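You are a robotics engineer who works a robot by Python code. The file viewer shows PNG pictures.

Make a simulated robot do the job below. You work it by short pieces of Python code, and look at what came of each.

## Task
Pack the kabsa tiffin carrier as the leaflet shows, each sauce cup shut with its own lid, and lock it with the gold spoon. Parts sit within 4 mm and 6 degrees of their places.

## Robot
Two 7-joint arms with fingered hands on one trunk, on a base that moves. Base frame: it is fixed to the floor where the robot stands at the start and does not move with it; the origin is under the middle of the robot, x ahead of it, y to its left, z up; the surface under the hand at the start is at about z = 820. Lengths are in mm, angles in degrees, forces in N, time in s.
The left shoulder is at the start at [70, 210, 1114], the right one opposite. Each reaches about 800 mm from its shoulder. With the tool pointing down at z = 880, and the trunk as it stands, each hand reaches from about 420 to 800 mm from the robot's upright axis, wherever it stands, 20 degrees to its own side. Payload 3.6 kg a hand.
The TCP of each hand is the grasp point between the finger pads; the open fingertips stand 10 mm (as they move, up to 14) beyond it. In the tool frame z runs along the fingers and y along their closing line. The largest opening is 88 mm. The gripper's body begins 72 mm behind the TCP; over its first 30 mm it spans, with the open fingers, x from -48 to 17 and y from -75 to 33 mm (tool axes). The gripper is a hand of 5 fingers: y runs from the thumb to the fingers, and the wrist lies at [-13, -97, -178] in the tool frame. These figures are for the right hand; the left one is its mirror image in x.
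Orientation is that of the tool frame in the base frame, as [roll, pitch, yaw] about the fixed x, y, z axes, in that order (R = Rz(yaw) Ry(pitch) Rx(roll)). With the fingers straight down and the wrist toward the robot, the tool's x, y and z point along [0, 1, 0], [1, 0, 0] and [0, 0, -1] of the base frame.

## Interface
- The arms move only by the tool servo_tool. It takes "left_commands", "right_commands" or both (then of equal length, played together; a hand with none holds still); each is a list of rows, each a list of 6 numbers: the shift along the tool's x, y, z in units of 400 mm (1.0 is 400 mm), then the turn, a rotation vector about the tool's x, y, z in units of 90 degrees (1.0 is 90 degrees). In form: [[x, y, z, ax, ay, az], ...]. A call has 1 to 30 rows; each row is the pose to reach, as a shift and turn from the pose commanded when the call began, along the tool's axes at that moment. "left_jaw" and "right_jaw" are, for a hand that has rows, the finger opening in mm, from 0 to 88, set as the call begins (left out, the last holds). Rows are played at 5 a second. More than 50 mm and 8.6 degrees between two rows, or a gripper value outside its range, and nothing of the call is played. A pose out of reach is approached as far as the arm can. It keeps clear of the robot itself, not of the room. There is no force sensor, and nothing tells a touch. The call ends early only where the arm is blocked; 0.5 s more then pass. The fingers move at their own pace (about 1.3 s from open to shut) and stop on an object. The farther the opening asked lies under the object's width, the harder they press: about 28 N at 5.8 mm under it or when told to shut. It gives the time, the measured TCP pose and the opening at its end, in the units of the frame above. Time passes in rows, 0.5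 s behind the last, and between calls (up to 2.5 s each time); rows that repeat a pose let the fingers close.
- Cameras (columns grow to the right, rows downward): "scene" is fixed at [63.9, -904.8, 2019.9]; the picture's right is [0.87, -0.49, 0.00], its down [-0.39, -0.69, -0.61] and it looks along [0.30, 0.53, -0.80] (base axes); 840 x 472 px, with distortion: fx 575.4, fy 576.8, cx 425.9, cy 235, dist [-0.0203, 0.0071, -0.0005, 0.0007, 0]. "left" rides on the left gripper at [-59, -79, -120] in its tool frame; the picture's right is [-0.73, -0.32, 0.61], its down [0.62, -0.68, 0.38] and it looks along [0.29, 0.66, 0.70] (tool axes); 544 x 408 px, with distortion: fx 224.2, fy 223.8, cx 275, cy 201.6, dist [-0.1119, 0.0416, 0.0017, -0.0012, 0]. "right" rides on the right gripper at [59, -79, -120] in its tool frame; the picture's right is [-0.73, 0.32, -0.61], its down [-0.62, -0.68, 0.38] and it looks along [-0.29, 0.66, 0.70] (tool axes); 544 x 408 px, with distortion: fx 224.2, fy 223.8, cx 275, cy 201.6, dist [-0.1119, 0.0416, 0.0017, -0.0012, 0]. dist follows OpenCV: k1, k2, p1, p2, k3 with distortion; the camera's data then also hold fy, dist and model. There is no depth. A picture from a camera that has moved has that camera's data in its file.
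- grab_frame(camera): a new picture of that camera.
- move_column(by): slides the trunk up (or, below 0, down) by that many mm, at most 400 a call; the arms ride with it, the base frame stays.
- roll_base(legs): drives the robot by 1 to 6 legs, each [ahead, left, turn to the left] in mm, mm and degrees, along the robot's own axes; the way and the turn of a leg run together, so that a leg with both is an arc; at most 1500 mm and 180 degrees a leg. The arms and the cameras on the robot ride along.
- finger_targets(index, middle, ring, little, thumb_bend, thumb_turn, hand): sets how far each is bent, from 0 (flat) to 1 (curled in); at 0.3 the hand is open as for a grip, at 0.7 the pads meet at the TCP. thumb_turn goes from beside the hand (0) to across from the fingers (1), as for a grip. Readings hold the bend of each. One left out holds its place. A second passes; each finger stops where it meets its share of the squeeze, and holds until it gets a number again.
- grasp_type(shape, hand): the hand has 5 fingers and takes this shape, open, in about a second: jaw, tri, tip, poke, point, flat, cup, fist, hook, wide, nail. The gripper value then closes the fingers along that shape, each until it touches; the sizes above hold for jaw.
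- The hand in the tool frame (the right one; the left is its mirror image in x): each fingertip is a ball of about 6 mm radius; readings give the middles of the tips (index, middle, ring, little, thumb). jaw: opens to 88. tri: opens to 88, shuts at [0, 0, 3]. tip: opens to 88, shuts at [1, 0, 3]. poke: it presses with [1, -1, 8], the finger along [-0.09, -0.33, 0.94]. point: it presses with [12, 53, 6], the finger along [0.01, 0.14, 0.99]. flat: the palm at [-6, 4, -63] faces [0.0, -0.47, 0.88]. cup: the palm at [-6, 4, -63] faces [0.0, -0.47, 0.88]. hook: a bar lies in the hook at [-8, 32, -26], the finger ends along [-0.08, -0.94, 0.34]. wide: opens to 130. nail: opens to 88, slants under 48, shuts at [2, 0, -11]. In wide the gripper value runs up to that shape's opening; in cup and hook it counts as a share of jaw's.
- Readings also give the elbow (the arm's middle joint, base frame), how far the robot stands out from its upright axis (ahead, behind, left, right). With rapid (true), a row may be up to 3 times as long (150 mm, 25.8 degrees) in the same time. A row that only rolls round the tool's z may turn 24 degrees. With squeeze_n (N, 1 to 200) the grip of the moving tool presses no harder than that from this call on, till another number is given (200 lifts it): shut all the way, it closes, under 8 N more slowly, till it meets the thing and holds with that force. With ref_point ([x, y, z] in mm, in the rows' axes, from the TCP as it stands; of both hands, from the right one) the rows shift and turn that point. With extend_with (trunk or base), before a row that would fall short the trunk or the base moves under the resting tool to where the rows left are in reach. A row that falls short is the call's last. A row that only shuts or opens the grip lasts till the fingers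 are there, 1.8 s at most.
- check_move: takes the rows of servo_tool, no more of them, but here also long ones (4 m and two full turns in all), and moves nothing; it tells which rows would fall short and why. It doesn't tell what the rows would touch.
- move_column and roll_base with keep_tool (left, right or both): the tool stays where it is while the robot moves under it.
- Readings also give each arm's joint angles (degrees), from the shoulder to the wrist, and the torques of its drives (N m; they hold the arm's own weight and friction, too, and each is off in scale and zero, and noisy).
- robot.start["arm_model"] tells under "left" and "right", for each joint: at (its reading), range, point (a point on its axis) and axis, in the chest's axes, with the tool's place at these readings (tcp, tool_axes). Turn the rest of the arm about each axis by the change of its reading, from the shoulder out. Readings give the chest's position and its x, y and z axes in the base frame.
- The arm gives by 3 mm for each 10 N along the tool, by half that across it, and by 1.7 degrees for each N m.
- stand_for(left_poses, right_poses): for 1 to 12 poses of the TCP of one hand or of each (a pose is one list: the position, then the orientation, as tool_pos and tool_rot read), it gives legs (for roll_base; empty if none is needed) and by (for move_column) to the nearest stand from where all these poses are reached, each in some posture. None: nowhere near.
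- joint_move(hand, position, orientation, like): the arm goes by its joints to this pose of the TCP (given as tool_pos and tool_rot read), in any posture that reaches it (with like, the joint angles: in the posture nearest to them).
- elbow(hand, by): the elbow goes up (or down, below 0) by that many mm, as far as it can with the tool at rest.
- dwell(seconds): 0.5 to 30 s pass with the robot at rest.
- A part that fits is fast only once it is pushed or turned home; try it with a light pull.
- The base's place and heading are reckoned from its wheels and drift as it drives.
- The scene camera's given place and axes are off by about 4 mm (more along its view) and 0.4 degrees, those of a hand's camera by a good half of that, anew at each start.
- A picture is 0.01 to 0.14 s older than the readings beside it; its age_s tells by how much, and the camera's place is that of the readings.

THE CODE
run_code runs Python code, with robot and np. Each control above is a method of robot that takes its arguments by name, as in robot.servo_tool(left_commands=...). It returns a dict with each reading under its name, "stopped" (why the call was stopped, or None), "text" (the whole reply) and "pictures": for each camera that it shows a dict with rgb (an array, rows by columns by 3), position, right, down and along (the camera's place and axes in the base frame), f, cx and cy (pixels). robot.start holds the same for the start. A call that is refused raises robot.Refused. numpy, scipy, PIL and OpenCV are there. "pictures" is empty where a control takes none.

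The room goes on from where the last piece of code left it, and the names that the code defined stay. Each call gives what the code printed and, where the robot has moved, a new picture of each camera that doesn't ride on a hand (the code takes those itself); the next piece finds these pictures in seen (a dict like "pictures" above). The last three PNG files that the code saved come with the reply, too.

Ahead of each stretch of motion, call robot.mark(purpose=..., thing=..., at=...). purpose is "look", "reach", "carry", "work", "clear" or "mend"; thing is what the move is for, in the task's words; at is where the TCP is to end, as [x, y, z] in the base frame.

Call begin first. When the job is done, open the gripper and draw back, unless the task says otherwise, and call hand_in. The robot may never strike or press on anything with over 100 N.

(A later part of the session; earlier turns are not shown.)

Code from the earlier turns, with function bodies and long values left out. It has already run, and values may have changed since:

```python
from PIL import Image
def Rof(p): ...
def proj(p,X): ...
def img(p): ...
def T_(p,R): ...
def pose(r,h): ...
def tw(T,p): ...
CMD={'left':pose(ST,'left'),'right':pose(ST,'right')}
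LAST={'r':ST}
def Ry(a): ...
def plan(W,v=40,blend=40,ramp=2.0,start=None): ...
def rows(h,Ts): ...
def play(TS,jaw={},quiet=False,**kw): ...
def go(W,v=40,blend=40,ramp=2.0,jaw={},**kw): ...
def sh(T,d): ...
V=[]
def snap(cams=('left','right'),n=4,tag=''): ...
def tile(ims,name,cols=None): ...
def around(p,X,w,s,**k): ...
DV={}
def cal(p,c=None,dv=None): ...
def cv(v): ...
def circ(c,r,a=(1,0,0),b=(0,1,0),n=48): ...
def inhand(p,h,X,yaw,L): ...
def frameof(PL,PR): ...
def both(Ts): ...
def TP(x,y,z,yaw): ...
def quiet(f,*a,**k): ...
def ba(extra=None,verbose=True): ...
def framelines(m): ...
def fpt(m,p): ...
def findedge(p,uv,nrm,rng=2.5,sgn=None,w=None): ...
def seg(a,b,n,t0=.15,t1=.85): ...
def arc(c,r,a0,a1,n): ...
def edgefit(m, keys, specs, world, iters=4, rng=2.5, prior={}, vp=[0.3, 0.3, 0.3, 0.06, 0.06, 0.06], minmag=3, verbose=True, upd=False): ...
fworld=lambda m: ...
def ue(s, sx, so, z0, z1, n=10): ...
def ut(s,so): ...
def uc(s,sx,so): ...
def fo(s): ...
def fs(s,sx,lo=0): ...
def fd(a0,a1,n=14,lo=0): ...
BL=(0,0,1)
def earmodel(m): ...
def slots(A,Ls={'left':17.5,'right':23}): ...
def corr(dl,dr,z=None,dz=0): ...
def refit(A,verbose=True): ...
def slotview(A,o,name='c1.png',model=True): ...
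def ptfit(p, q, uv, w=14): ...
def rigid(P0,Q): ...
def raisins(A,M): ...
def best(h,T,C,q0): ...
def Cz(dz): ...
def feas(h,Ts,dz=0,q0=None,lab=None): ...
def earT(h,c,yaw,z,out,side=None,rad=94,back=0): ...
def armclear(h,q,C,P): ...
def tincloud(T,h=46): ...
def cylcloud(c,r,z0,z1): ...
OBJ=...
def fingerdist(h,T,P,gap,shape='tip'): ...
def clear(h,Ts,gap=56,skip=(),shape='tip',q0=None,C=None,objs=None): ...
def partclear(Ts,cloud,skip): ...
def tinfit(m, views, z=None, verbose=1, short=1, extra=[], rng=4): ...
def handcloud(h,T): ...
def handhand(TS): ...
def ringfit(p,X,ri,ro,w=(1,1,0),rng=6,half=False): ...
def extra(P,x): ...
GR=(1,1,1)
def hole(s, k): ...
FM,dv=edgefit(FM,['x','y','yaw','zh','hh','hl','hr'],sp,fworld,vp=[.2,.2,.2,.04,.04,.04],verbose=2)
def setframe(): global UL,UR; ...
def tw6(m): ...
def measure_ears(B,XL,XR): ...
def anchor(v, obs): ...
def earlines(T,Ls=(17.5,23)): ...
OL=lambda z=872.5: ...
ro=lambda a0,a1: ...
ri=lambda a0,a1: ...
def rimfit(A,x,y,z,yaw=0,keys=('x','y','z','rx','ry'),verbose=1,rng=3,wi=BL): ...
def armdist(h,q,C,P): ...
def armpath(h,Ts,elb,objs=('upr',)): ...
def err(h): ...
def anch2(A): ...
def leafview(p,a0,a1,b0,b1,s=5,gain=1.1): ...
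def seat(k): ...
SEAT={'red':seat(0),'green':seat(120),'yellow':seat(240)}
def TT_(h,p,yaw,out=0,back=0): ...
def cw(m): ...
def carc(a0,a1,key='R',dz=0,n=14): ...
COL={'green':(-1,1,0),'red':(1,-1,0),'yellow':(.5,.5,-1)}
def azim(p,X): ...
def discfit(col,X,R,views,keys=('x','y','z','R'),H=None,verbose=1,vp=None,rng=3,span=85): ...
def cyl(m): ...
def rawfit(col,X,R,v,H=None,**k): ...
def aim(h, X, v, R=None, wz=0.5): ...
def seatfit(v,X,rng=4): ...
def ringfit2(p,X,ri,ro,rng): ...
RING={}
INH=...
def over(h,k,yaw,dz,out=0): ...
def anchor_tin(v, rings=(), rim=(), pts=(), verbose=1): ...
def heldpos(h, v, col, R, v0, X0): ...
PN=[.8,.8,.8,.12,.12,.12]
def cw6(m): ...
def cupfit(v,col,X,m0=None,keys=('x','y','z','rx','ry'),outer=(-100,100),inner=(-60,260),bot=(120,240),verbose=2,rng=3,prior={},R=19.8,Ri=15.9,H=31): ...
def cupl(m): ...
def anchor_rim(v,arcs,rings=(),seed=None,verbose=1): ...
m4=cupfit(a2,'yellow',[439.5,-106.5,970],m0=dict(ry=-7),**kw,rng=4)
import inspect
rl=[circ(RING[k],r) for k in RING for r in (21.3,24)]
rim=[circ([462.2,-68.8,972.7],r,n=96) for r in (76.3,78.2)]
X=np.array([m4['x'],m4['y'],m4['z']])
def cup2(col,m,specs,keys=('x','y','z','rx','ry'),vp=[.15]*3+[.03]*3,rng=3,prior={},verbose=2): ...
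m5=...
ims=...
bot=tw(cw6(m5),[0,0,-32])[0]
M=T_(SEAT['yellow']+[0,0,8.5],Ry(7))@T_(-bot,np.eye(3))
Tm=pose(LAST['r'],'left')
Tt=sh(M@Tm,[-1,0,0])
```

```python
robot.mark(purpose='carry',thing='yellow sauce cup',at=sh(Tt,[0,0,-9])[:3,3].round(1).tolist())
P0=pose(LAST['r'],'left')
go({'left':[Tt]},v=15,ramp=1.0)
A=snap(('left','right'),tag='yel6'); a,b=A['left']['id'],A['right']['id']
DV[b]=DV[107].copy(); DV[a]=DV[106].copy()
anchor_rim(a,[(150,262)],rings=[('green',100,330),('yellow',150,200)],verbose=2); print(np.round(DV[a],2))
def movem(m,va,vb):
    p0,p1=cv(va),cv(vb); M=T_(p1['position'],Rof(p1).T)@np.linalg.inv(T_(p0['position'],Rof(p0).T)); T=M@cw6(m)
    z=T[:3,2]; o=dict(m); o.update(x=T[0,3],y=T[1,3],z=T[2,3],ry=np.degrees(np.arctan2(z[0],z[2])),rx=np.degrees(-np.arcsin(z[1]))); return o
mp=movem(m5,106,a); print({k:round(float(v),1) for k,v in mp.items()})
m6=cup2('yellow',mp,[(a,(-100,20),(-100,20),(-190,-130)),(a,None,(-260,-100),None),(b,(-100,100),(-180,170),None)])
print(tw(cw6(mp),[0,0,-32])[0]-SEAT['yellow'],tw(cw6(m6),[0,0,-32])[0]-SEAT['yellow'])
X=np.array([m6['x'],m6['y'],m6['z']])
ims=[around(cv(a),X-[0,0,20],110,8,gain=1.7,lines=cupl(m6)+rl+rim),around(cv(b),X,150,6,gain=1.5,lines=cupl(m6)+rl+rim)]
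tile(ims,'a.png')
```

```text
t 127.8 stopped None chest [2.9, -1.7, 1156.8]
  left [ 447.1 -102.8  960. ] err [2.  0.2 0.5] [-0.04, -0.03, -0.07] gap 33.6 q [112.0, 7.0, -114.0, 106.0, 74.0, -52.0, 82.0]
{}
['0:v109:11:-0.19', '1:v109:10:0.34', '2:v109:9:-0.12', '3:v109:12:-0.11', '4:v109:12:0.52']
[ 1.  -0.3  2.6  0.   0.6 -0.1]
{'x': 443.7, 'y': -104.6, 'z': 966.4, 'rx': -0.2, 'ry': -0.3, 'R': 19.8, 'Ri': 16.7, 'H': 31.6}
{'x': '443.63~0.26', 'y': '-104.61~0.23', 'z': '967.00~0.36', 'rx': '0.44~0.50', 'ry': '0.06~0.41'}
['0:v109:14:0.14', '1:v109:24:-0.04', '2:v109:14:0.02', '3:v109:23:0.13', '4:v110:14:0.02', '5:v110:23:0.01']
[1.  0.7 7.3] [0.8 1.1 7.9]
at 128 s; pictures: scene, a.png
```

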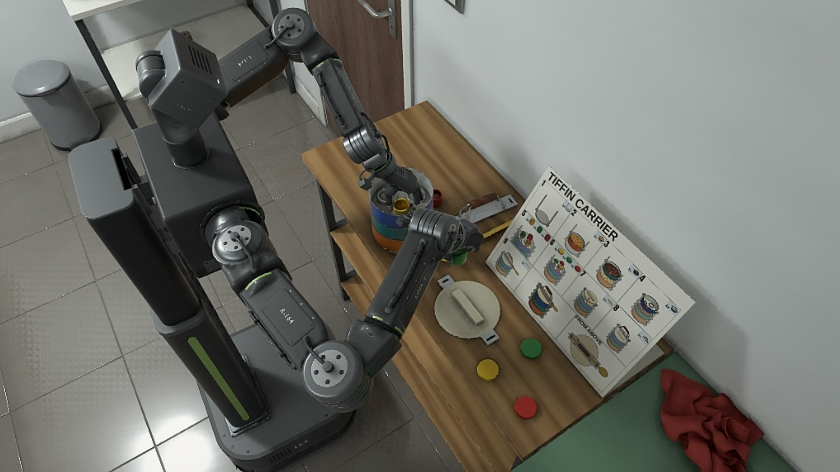

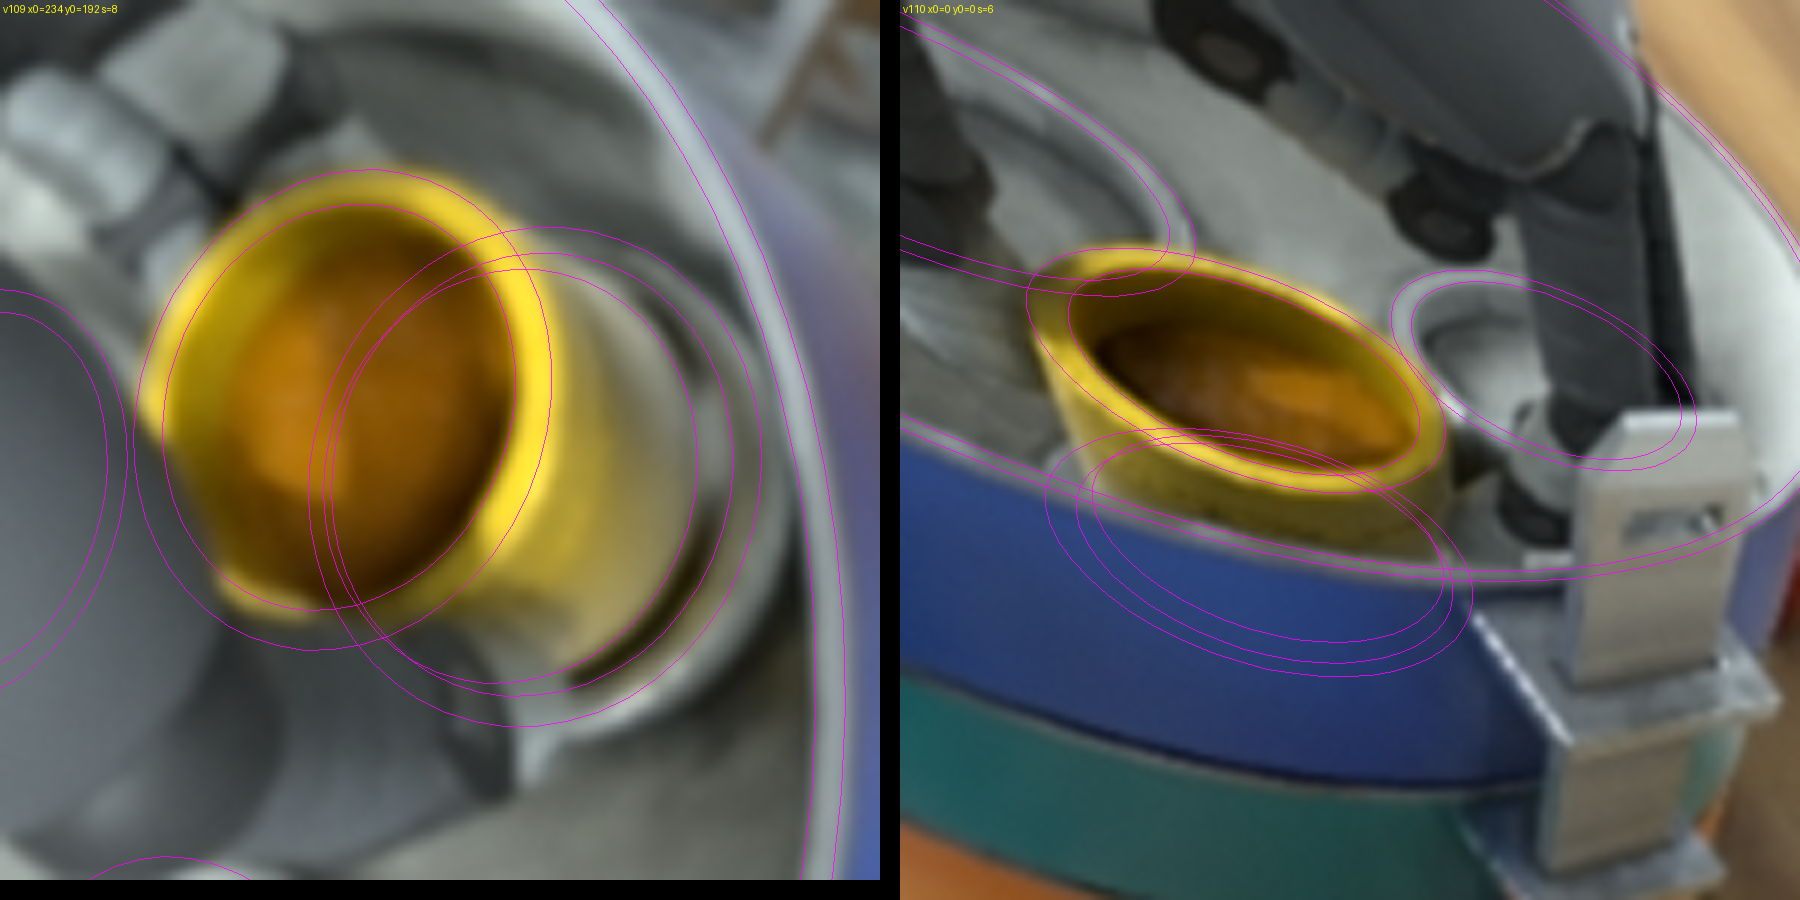

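```python
T0=CMD['left'].copy()
play({'left':[sh(T0,[-1.3,-.9,-.3]),sh(T0,[-1.3,-.9,-2]),sh(T0,[-1.3,-.9,-4.5]),sh(T0,[-1.3,-.9,-7])]})
a0=a; A=snap(('left','right'),tag='yel7'); a,b=A['left']['id'],A['right']['id']
DV[b]=DV[107].copy(); DV[a]=DV[a0].copy()
anchor_rim(a,[(150,262)],rings=[('green',100,330),('yellow',150,200)],verbose=2); print(np.round(DV[a],2))
mp=movem(m6,a0,a)
m7=cup2('yellow',mp,[(a,(-100,20),(-100,20),None),(a,None,(-260,-100),None),(b,(-100,100),(-180,170),None)])
print(tw(cw6(mp),[0,0,-32])[0]-SEAT['yellow'],tw(cw6(m7),[0,0,-32])[0]-SEAT['yellow'])
X=np.array([m7['x'],m7['y'],m7['z']])
ims=[around(cv(a),X-[0,0,20],110,8,gain=1.7),around(cv(b),X,150,6,gain=1.5,lines=cupl(m7)+rl+rim)]
tile(ims,'a.png')
```

```text
t 128.8 stopped None chest [2.9, -1.7, 1156.8]
  left [ 444.3 -102.8  953.8] err [0.5 1.1 1.3] [-0.04, -0.03, -0.07] gap 33.6 q [111.0, 7.0, -114.0, 106.0, 72.0, -52.0, 84.0]
{}
['0:v111:11:-0.10', '1:v111:11:0.52', '2:v111:11:-0.01', '3:v111:12:-0.25', '4:v111:12:0.55']
[ 0.2 -0.4  3.   0.   0.6 -0.1]
{'x': '442.07~0.27', 'y': '-106.14~0.23', 'z': '960.20~0.42', 'rx': '0.89~0.60', 'ry': '-0.07~0.54'}
['0:v111:14:0.17', '1:v111:24:-0.06', '2:v111:22:0.12', '3:v112:14:-0.01', '4:v112:23:0.00']
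[-0.7 -0.3  1.2] [-0.7 -0.2  1.1]
at 129 s; pictures: scene, a.png
```

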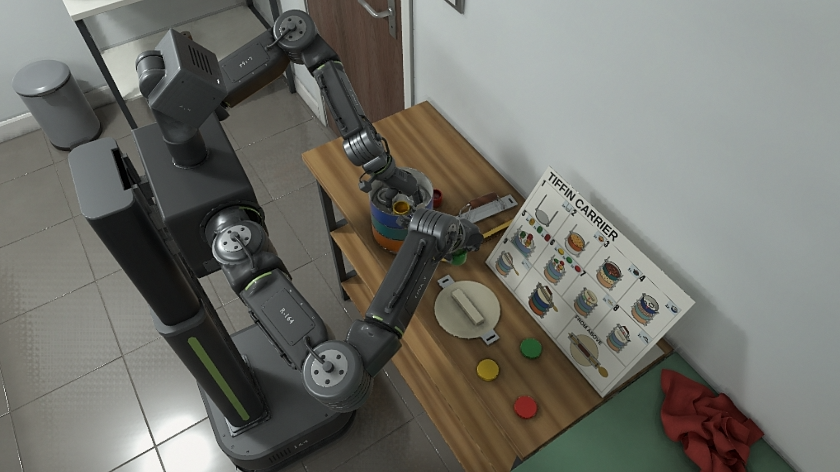

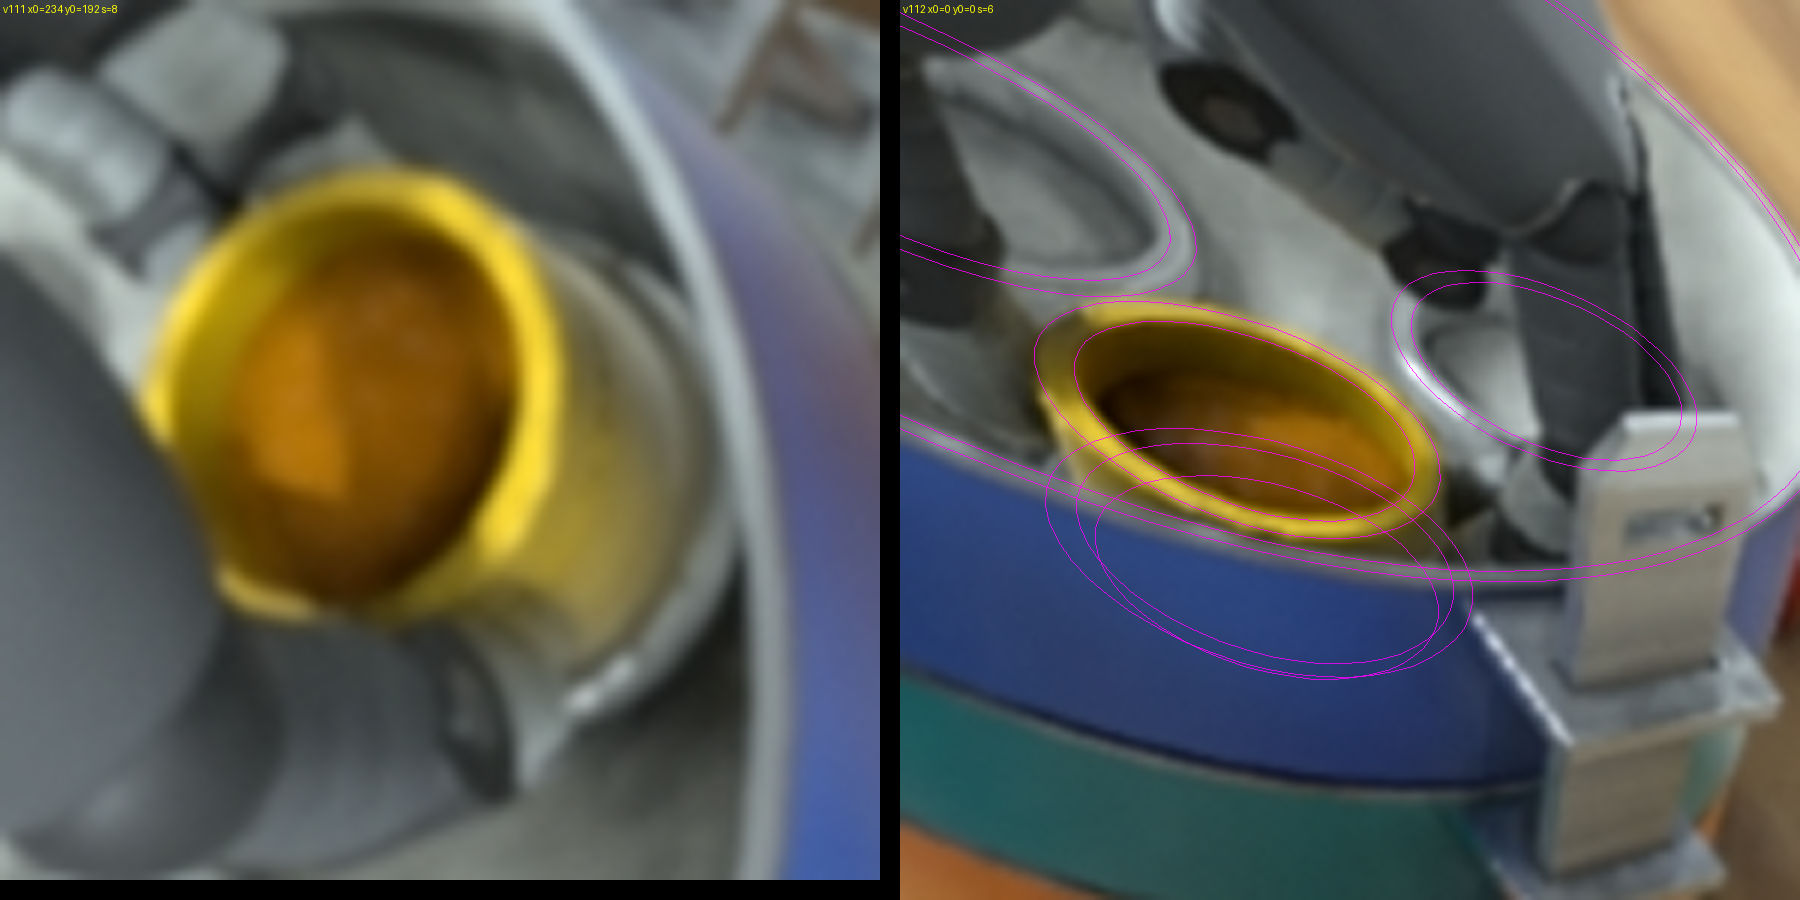

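```python
OBJ['yellow']=np.r_[cylcloud(SEAT['yellow'],19.8,930,959.5)]
def campose(h,T):
    p=dict(cv(111 if h=='left' else 112)); r=V[p['id']]['rd']; M=T@np.linalg.inv(pose(r,h)); q=cal(V[p['id']],None,np.zeros(6))
    q['position']=tw(M,q['position'])[0]
    for k in ('right','down','along'): q[k]=M[:3,:3]@q[k]
    q.pop('raw',None); return q
for z in (930,960,990,1020):
    T=TT_('left',[582.5,-26.8,z],-95); q=campose('left',T)
    print(z,q['position'],proj(q,SEAT['green']+[0,0,44]),proj(q,SEAT['green']+[0,0,12]),proj(q,[582.5,-26.8,852]),proj(q,SEAT['red']))
Tg=over('right','green',32,10)
print(Tg[:3,3])
T0=CMD['left']
st={'left':sh(T0,[0,0,-1])}
WL=[sh(T0,[0,0,45]),TT_('left',[480,-80,1035],-45),TT_('left',[570,-30,1030],-90),TT_('left',[582.5,-26.8,990],-95)]
PL=plan({'left':WL},v=40,blend=30,start=st)['left']
WR_=[TT_('right',[430,-200,1062],24),sh(Tg,[0,-10,85]),Tg]
PR=plan({'right':WR_},v=36,blend=[40,30,0])['right']
print(len(PL),len(PR))
def pad(P,h,pre,n): 
    P=[CMD[h]]*pre+list(P); return P+[P[-1]]*(n-len(P))
PL=[st['left']]*2+PL
n=len(PR)+7
TS={'left':pad(PL,'left',0,n),'right':pad(PR,'right',7,n)}
handhand(TS)
clear('left',TS['left'],gap=52,shape='tri',skip=('green','yellow'))
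clear('right',TS['right'],gap=40,shape='tri',skip=('green',))
cupc=tw(T_(INH['right'][:3],np.eye(3)),cylcloud([0,0],19.8,0,32.5))
partclear(TS['right'],cupc,('green',))
armpath('right',TS['right'],None); armpath('right',TS['right'],1085); armpath('left',TS['left'],1085)
r=robot.check_move(left_commands=rows('left',TS['left']),right_commands=rows('right',TS['right'])); print(r['text'][:600])
```

```text
930 [ 527.4   59.1 1050.2] [[429.1  20. ]] [[435.1  73.8]] [[327.1 265. ]] [[332.7 137.9]]
960 [ 527.4   59.1 1080.2] [[434.8  71. ]] [[439.5 109. ]] [[339.6 270. ]] [[347.8 158.6]]
990 [ 527.4   59.1 1110.2] [[439.2 107. ]] [[442.6 135.5]] [[349.9 274.2]] [[359.7 175.2]]
1020 [ 527.4   59.1 1140.2] [[442.4 134. ]] [[444.9 156.3]] [[358.5 277.6]] [[369.3 188.8]]
[442.7 -32.9 959.7]
14 13
[157, 157, 153, 146, 159, 177, 182, 181, 165, 145, 128, 112, 100, 92, 85, 69, 64, 63, 64, 64]
left 10:index/blue 10:index/blue 13:index/blue 18:index/blue . . . . . . . . . . . . . . . .
right . . . . . . . . . . . . . . . . . 25:index/blue 15:index/blue 12:index/blue
147:blue 147:blue 147:blue 147:blue 147:blue 147:blue 147:blue 139:upr 115:upr 84:upr 55:upr 29:upr 16:upr 18:upr 43:upr 62:blue 39:blue 19:blue 17:blue 16:blue
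right None 259 259 259 259 259 259 259 255 243 230 221 211 201 190 184 177 158 130 111 104
right 1085 259 259 259 259 259 259 259 255 243 230 221 211 201 190 180 168 144 116 97 93
left 1085 80 80 88 112 123 127 128 126 124 126 129 134 142 147 136 131 131 131 131 131
every row is in reach
left fingertips at the last pose, as now bent (base frame): [[574.0, -49.0, 988.0], [588.0, -48.0, 988.0], [604.0, -24.0, 1046.0], [614.0, -25.0, 1051.0], [585.0, -2.0, 987.0]]
right fingertips at the last pose, as now bent (base frame): [[455.0, -15.0, 955.0], [464.0, -28.0, 955.0], [449.0, -52.0, 1013.0], [454.0, -61.0, 1017.0], [420.0, -45.0, 955.0]]
at 129 s; pictures: scene
```

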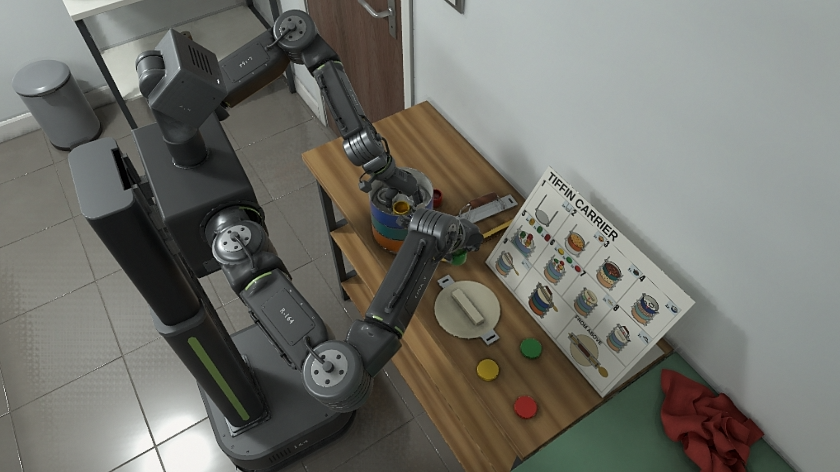

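```python
robot.mark(purpose='clear',thing='yellow sauce cup',at=sh(T0,[0,0,45])[:3,3].round(1).tolist())
play({'left':[sh(T0,[0,0,-1])]*2},jaw={'left':52})
A=snap(('left','right'),tag='yel released'); a,b=A['left']['id'],A['right']['id']
DV[b]=DV[107].copy(); DV[a]=DV[111].copy()
m8=cup2('yellow',m7,[(a,(-100,20),(-100,20),None),(a,None,(-260,-100),None),(b,(-100,100),(-180,170),None)])
X=np.array([m8['x'],m8['y'],m8['z']]); print(X-SEAT['yellow'])
assert abs(m8['rx'])<4 and abs(m8['ry'])<4 and X[2]<961.5
PL2=PL[2:]; n=len(PR)+5
TS={'left':pad(PL2,'left',0,n),'right':pad(PR,'right',5,n)}
robot.mark(purpose='carry',thing='green sauce cup',at=Tg[:3,3].round(1).tolist())
play(TS)
A=snap(('left','right','scene'),tag='green over'); a,b=A['left']['id'],A['right']['id']
for k,nm in (('left','a.png'),('right','b.png')):
    Image.fromarray(np.clip(img(A[k])*1.3,0,255).astype(np.uint8)).resize((1088,816),Image.BICUBIC).save(nm)
```

```text
t 129.8 stopped None chest [2.8, -1.8, 1156.8]
  left [ 444.9 -103.9  951.1] err [ 1.1  0.  -0.4] [-0.04, -0.03, -0.07] gap 46.6 q [111.0, 7.0, -115.0, 106.0, 72.0, -52.0, 84.0]
{'x': '442.96~0.27', 'y': '-105.34~0.23', 'z': '958.97~0.41', 'rx': '-0.42~0.60', 'ry': '1.71~0.55'}
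['0:v113:14:0.20', '1:v113:24:-0.03', '2:v113:24:0.23', '3:v114:14:-0.03', '4:v114:24:0.03']
[ 0.1  0.1 31.9]
t 134.0 stopped None chest [4.0, -1.0, 1161.4]
  left [582.7 -27.3 992.2] err [ 0.2 -0.5  2.2] [-0.18, 0.22, -0.3] gap 52.4 q [91.0, 14.0, -90.0, 59.0, 121.0, -68.0, -56.0]
  right [442.5 -32.4 960.4] err [-0.2  0.5  0.7] [-0.12, -0.19, -0.2] gap 31.9 q [92.0, 39.0, -96.0, 128.0, 54.0, -67.0, 65.0]
at 134 s; pictures: scene, a.png, b.png
```

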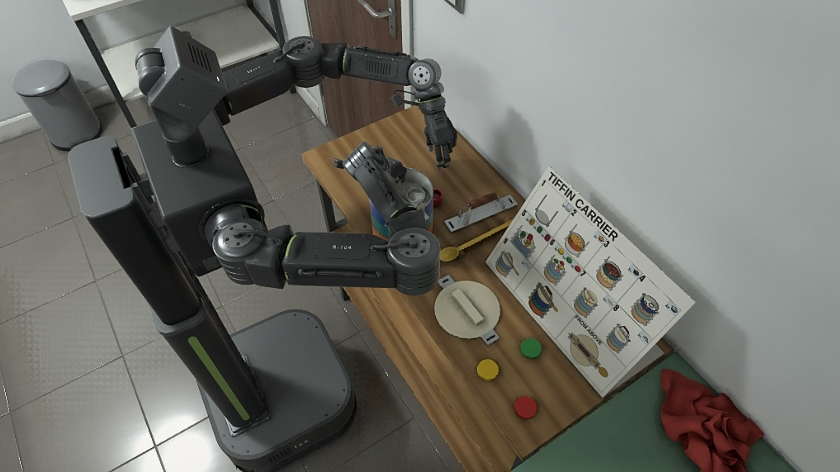

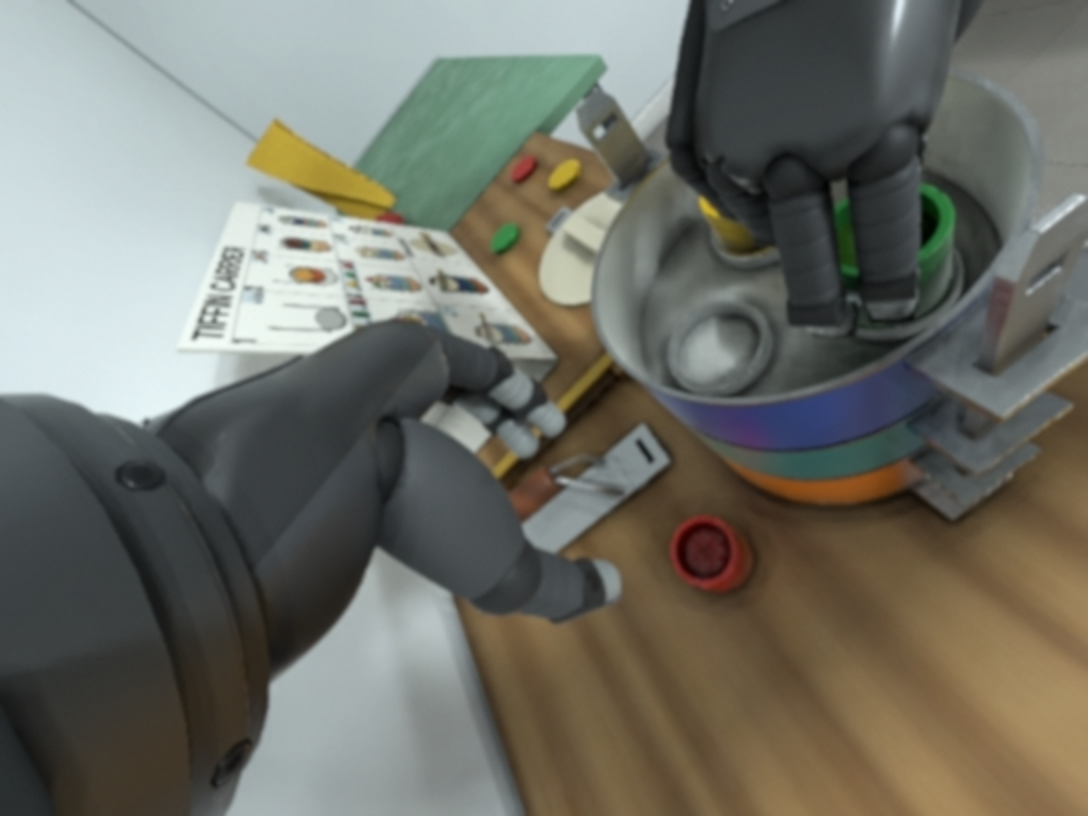

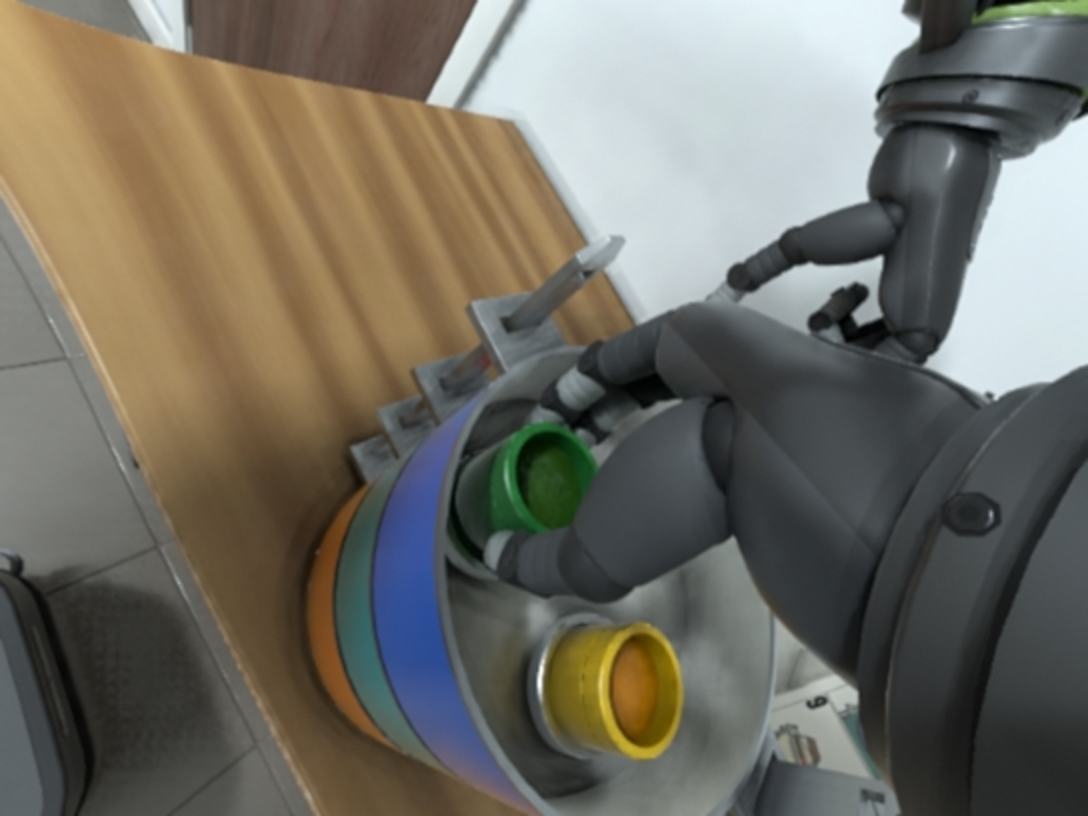

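```python
print(a,b)
def anchor2(v,oarcs=(),iarcs=(),rings=(),cups=(),rng=(2.5,1.3),verbose=2):
    C0=np.array([462.2,-68.8,968.0]); m=dict(x=462.2,y=-68.8,z=968.0,rx=0,ry=0,yaw=0,R=78.2,Ri=76.3,zr=4.7)
    def rg(c,a0,a1,R,n=12): return lambda m:arc(np.array(c)-C0,R,a0,a1,n)
    sp=[(v,ro(a0,a1),w,.3) for a0,a1,w in oarcs]+[(v,ri(a0,a1),w,.3) for a0,a1,w in iarcs]
    for k,a0,a1,R in rings: sp+=[(v,rg(RING[k],a0,a1,R),GR,.4)]
    for c,col,a0,a1,R in cups: sp+=[(v,rg(c,a0,a1,R,18),COL[col] if R>18 else GR,.25)]
    for r_ in rng: edgefit(m,[],sp,tw6,vp=[1.2,1.2,1.2,.15,.15,.15],upd=True,rng=r_,verbose=verbose if r_==rng[-1] else 0)
    print(v,np.round(DV[v],2))
YC=np.array([m8['x'],m8['y'],959.3])
DV.pop(a,None); DV.pop(b,None)
anchor2(a,oarcs=[(-70,-20,BL),(150,215,BL),(10,70,GR)],iarcs=[(10,70,BL)],rings=[('red',0,360,21.3),('red',0,360,24)])
anchor2(b,oarcs=[(-55,-25,BL)],iarcs=[(130,225,BL)],rings=[('yellow',100,220,24)],cups=[(YC,'yellow',-140,60,20.1),(YC,'yellow',0,350,16.7)])
Xg=tw(pose(LAST['r'],'right'),INH['right'][:3])[0]
mg=dict(x=Xg[0],y=Xg[1],z=Xg[2],rx=0,ry=0,R=20.1,Ri=16.7,H=31.6)
ims=[around(cv(a),SEAT['green']+[10,-20,20],220,4,gain=1.5,lines=cupl(mg)+rl+rim),around(cv(b),SEAT['green']+[0,-30,20],220,4,gain=1.5,lines=cupl(mg)+rl+rim+[circ(YC,20.1),circ(YC,16.7)])]
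tile(ims,'a.png')
```

```text
115 116
{}
['0:v115:13:0.08', '1:v115:3:-0.02', '2:v115:14:-0.41', '3:v115:12:0.31', '4:v115:5:0.80', '5:v115:10:-0.25']
115 [ 1.7  2.2 -0.8  0.  -0.  -0.1]
{}
['0:v116:1:-0.00', '1:v116:9:-0.19', '2:v116:8:0.10', '3:v116:18:0.39', '4:v116:13:-0.09']
116 [ 2.1 -1.3  2.6 -0.2 -0.1  2.1]
at 134 s; pictures: a.png
```

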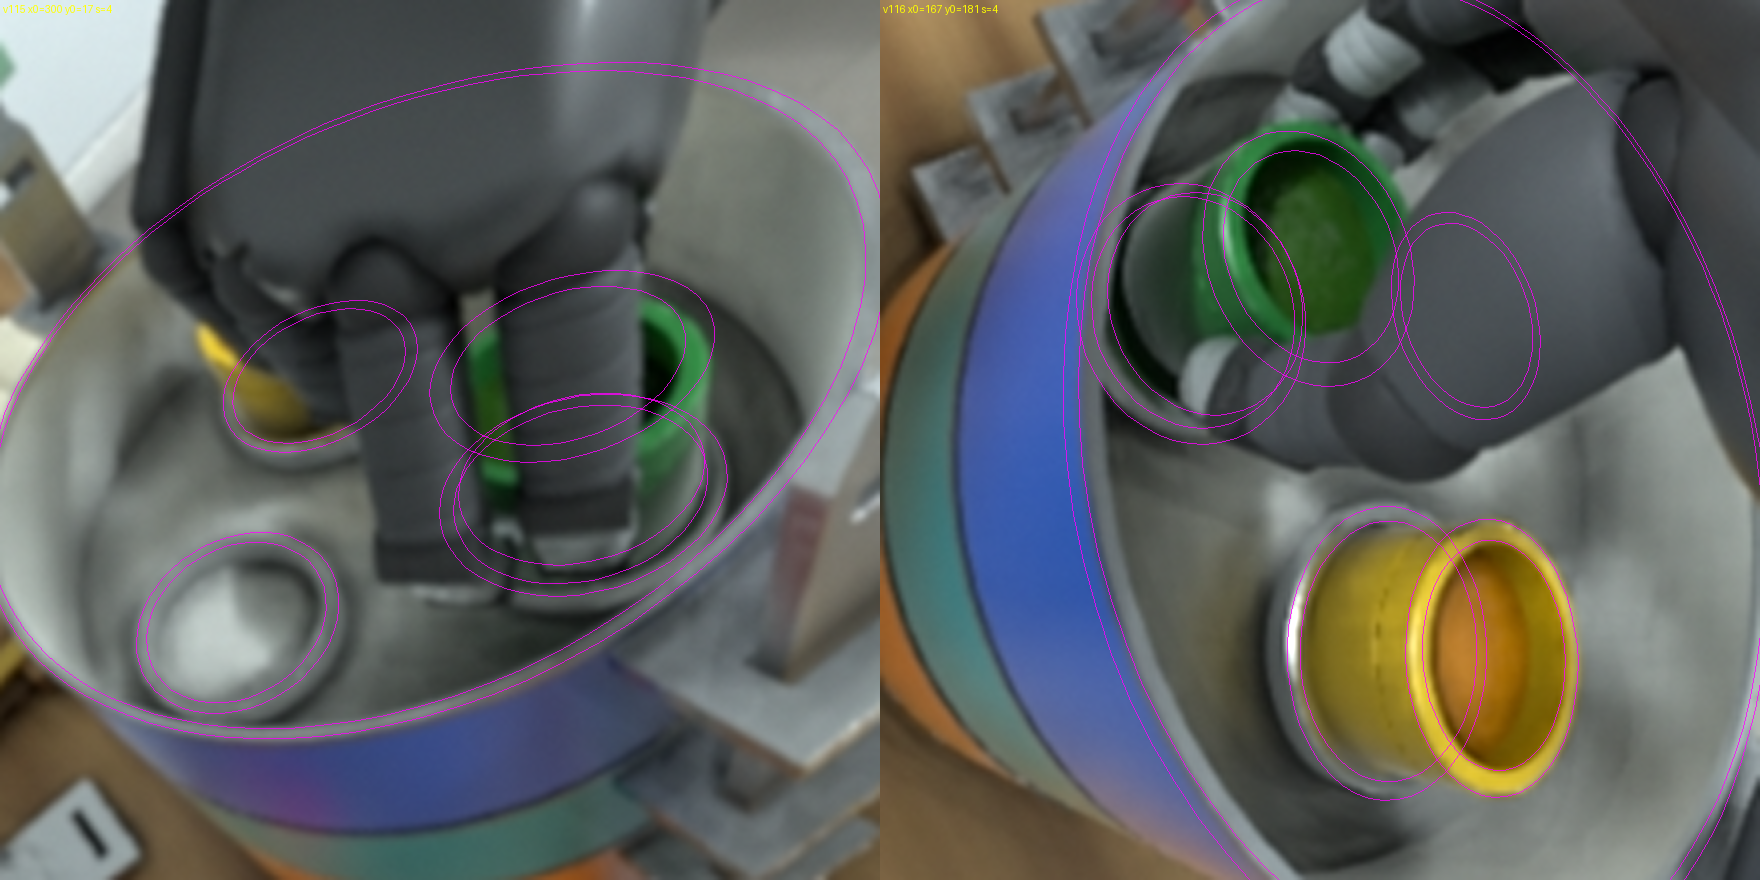

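```python
DV.pop(a,None); DV.pop(b,None)
L=cupl(mg)+rl+rim+[circ(YC,20.1),circ(YC,16.7)]
around(cv(b),SEAT['green']+[0,-40,20],250,5,gain=1.5,lines=L+framelines(FM)).save('a.png')
around(cv(a),SEAT['green']+[10,-30,20],270,5,gain=1.5,lines=L+framelines(FM)).save('b.png')
```

```text
at 134 s; pictures: a.png, b.png
```

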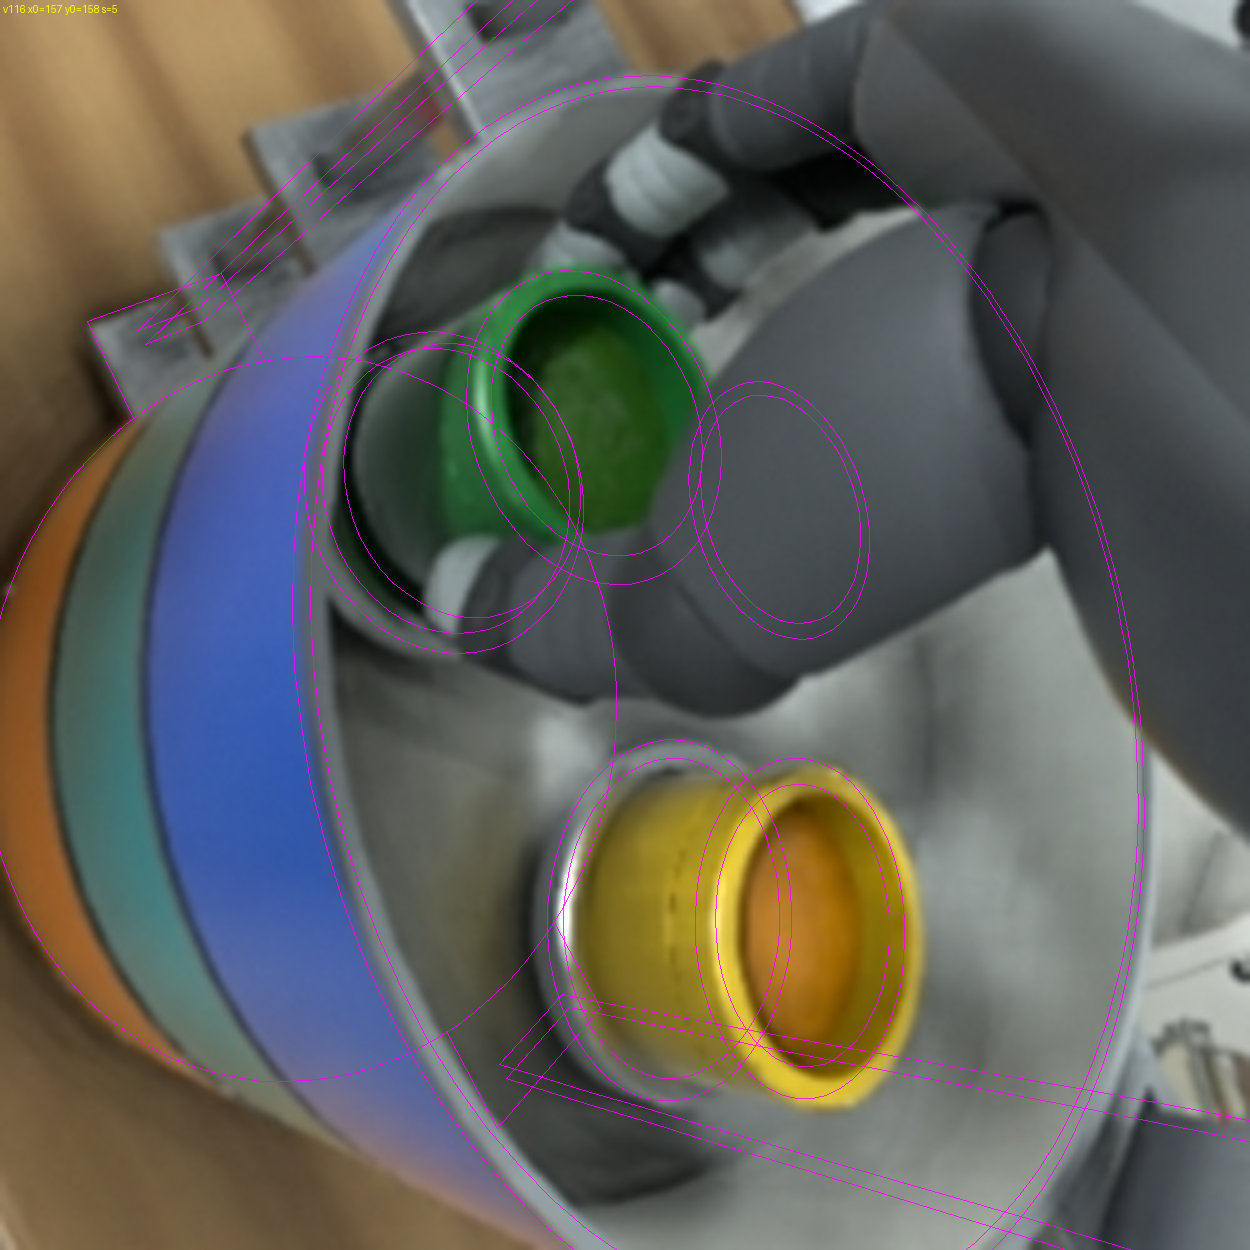

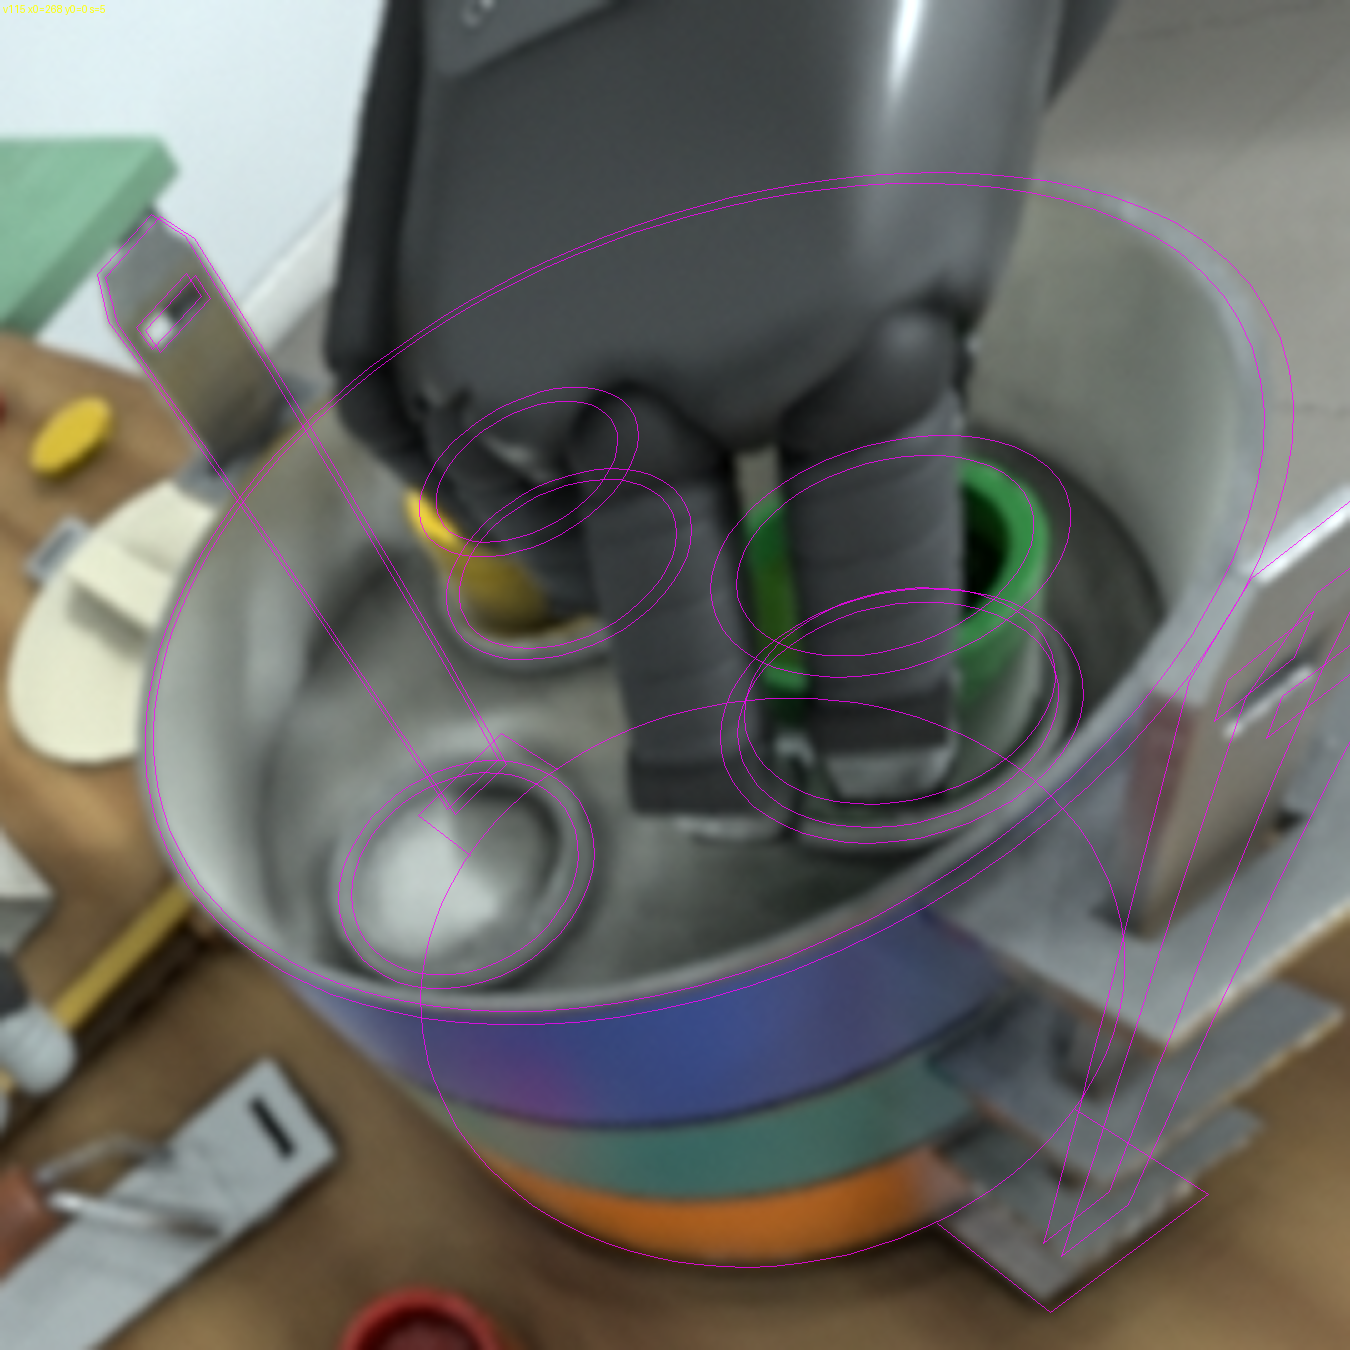

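```python
def seed(v,d): 
    p=cal(V[v],None,np.zeros(6)); DV[v]=np.r_[Rof(p)@np.array(d,float),0,0,0]
def wshift(v):
    p=cal(V[v],None,np.zeros(6)); return cv(v)['position']-p['position']
def anchor2(v,oarcs=(),iarcs=(),rings=(),cups=(),rng=(2,1.3),verbose=2,vp=[1.2,1.2,1.2,.1,.1,.1]):
    C0=np.array([462.2,-68.8,968.0]); m=dict(x=462.2,y=-68.8,z=968.0,rx=0,ry=0,yaw=0,R=78.2,Ri=76.3,zr=4.7)
    def rg(c,a0,a1,R,n=12): return lambda m:arc(np.array(c)-C0,R,a0,a1,n)
    sp=[(v,ro(a0,a1),w,.3) for a0,a1,w in oarcs]+[(v,ri(a0,a1),w,.3) for a0,a1,w in iarcs]
    for k,a0,a1,R in rings: sp+=[(v,rg(RING[k],a0,a1,R),GR,.4)]
    for c,col,a0,a1,R in cups: sp+=[(v,rg(c,a0,a1,R,18),COL[col] if R>18 else GR,.4)]
    for r_ in rng: edgefit(m,[],sp,tw6,vp=vp,upd=True,rng=r_,verbose=verbose if r_==rng[-1] else 0)
    print(v,np.round(DV[v],2).tolist(),wshift(v))
seed(a,[-2.5,1,0]); seed(b,[-2,0,0])
BR=(-1,0,1)
anchor2(a,oarcs=[(-70,-20,BR),(150,215,GR),(10,70,BR)],iarcs=[(10,70,GR)],rings=[('red',0,360,24),('yellow',0,90,24)])
anchor2(b,oarcs=[(-60,-25,GR),(130,225,BR),(50,70,BR)],iarcs=[(130,225,GR)],rings=[('yellow',100,220,24),('green',170,230,24)],cups=[(YC,'yellow',-140,60,20.1)])
mg2=cup2('green',dict(mg,x=mg['x']+0,z=mg['z']-1.5),[(b,(-20,100),(-20,200),(130,190)),(a,(-100,-20),None,None)],prior={'rx':(0,1.5),'ry':(0,1.5)})
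print(tw(cw6(mg2),[0,0,-32])[0]-SEAT['green'])
L=cupl(mg2)+rl+rim+[circ(YC,20.1),circ(YC,16.7)]
around(cv(b),SEAT['green']+[0,-40,20],250,5,gain=1.5,lines=L).save('a.png')
around(cv(a),SEAT['green']+[10,-30,20],270,5,gain=1.5,lines=L).save('b.png')
```

```text
{}
['0:v115:12:-0.08', '1:v115:6:0.02', '2:v115:12:0.30', '3:v115:8:-0.80', '4:v115:8:0.44', '5:v115:8:0.24']
115 [1.51, -1.85, -3.31, -0.94, 0.03, 0.07] [-3.1  1.7  2.1]
{}
['0:v116:5:0.09', '1:v116:4:-0.33', '2:v116:0:0.00', '3:v116:5:0.02', '4:v116:9:0.02', '5:v116:9:0.35', '6:v116:7:-0.00']
116 [-1.14, 1.25, 0.03, -0.03, -0.03, -0.14] [-1.  -0.6 -1.2]
{'x': '440.54~0.63', 'y': '-32.76~0.44', 'z': '967.50~0.66', 'rx': '3.20~1.00', 'ry': '1.65~0.65'}
['0:v116:12:0.29', '1:v116:22:0.01', '2:v116:10:-0.22', '3:v115:10:-0.07']
[-0.8  2.9  8.6]
at 134 s; pictures: a.png, b.png
```

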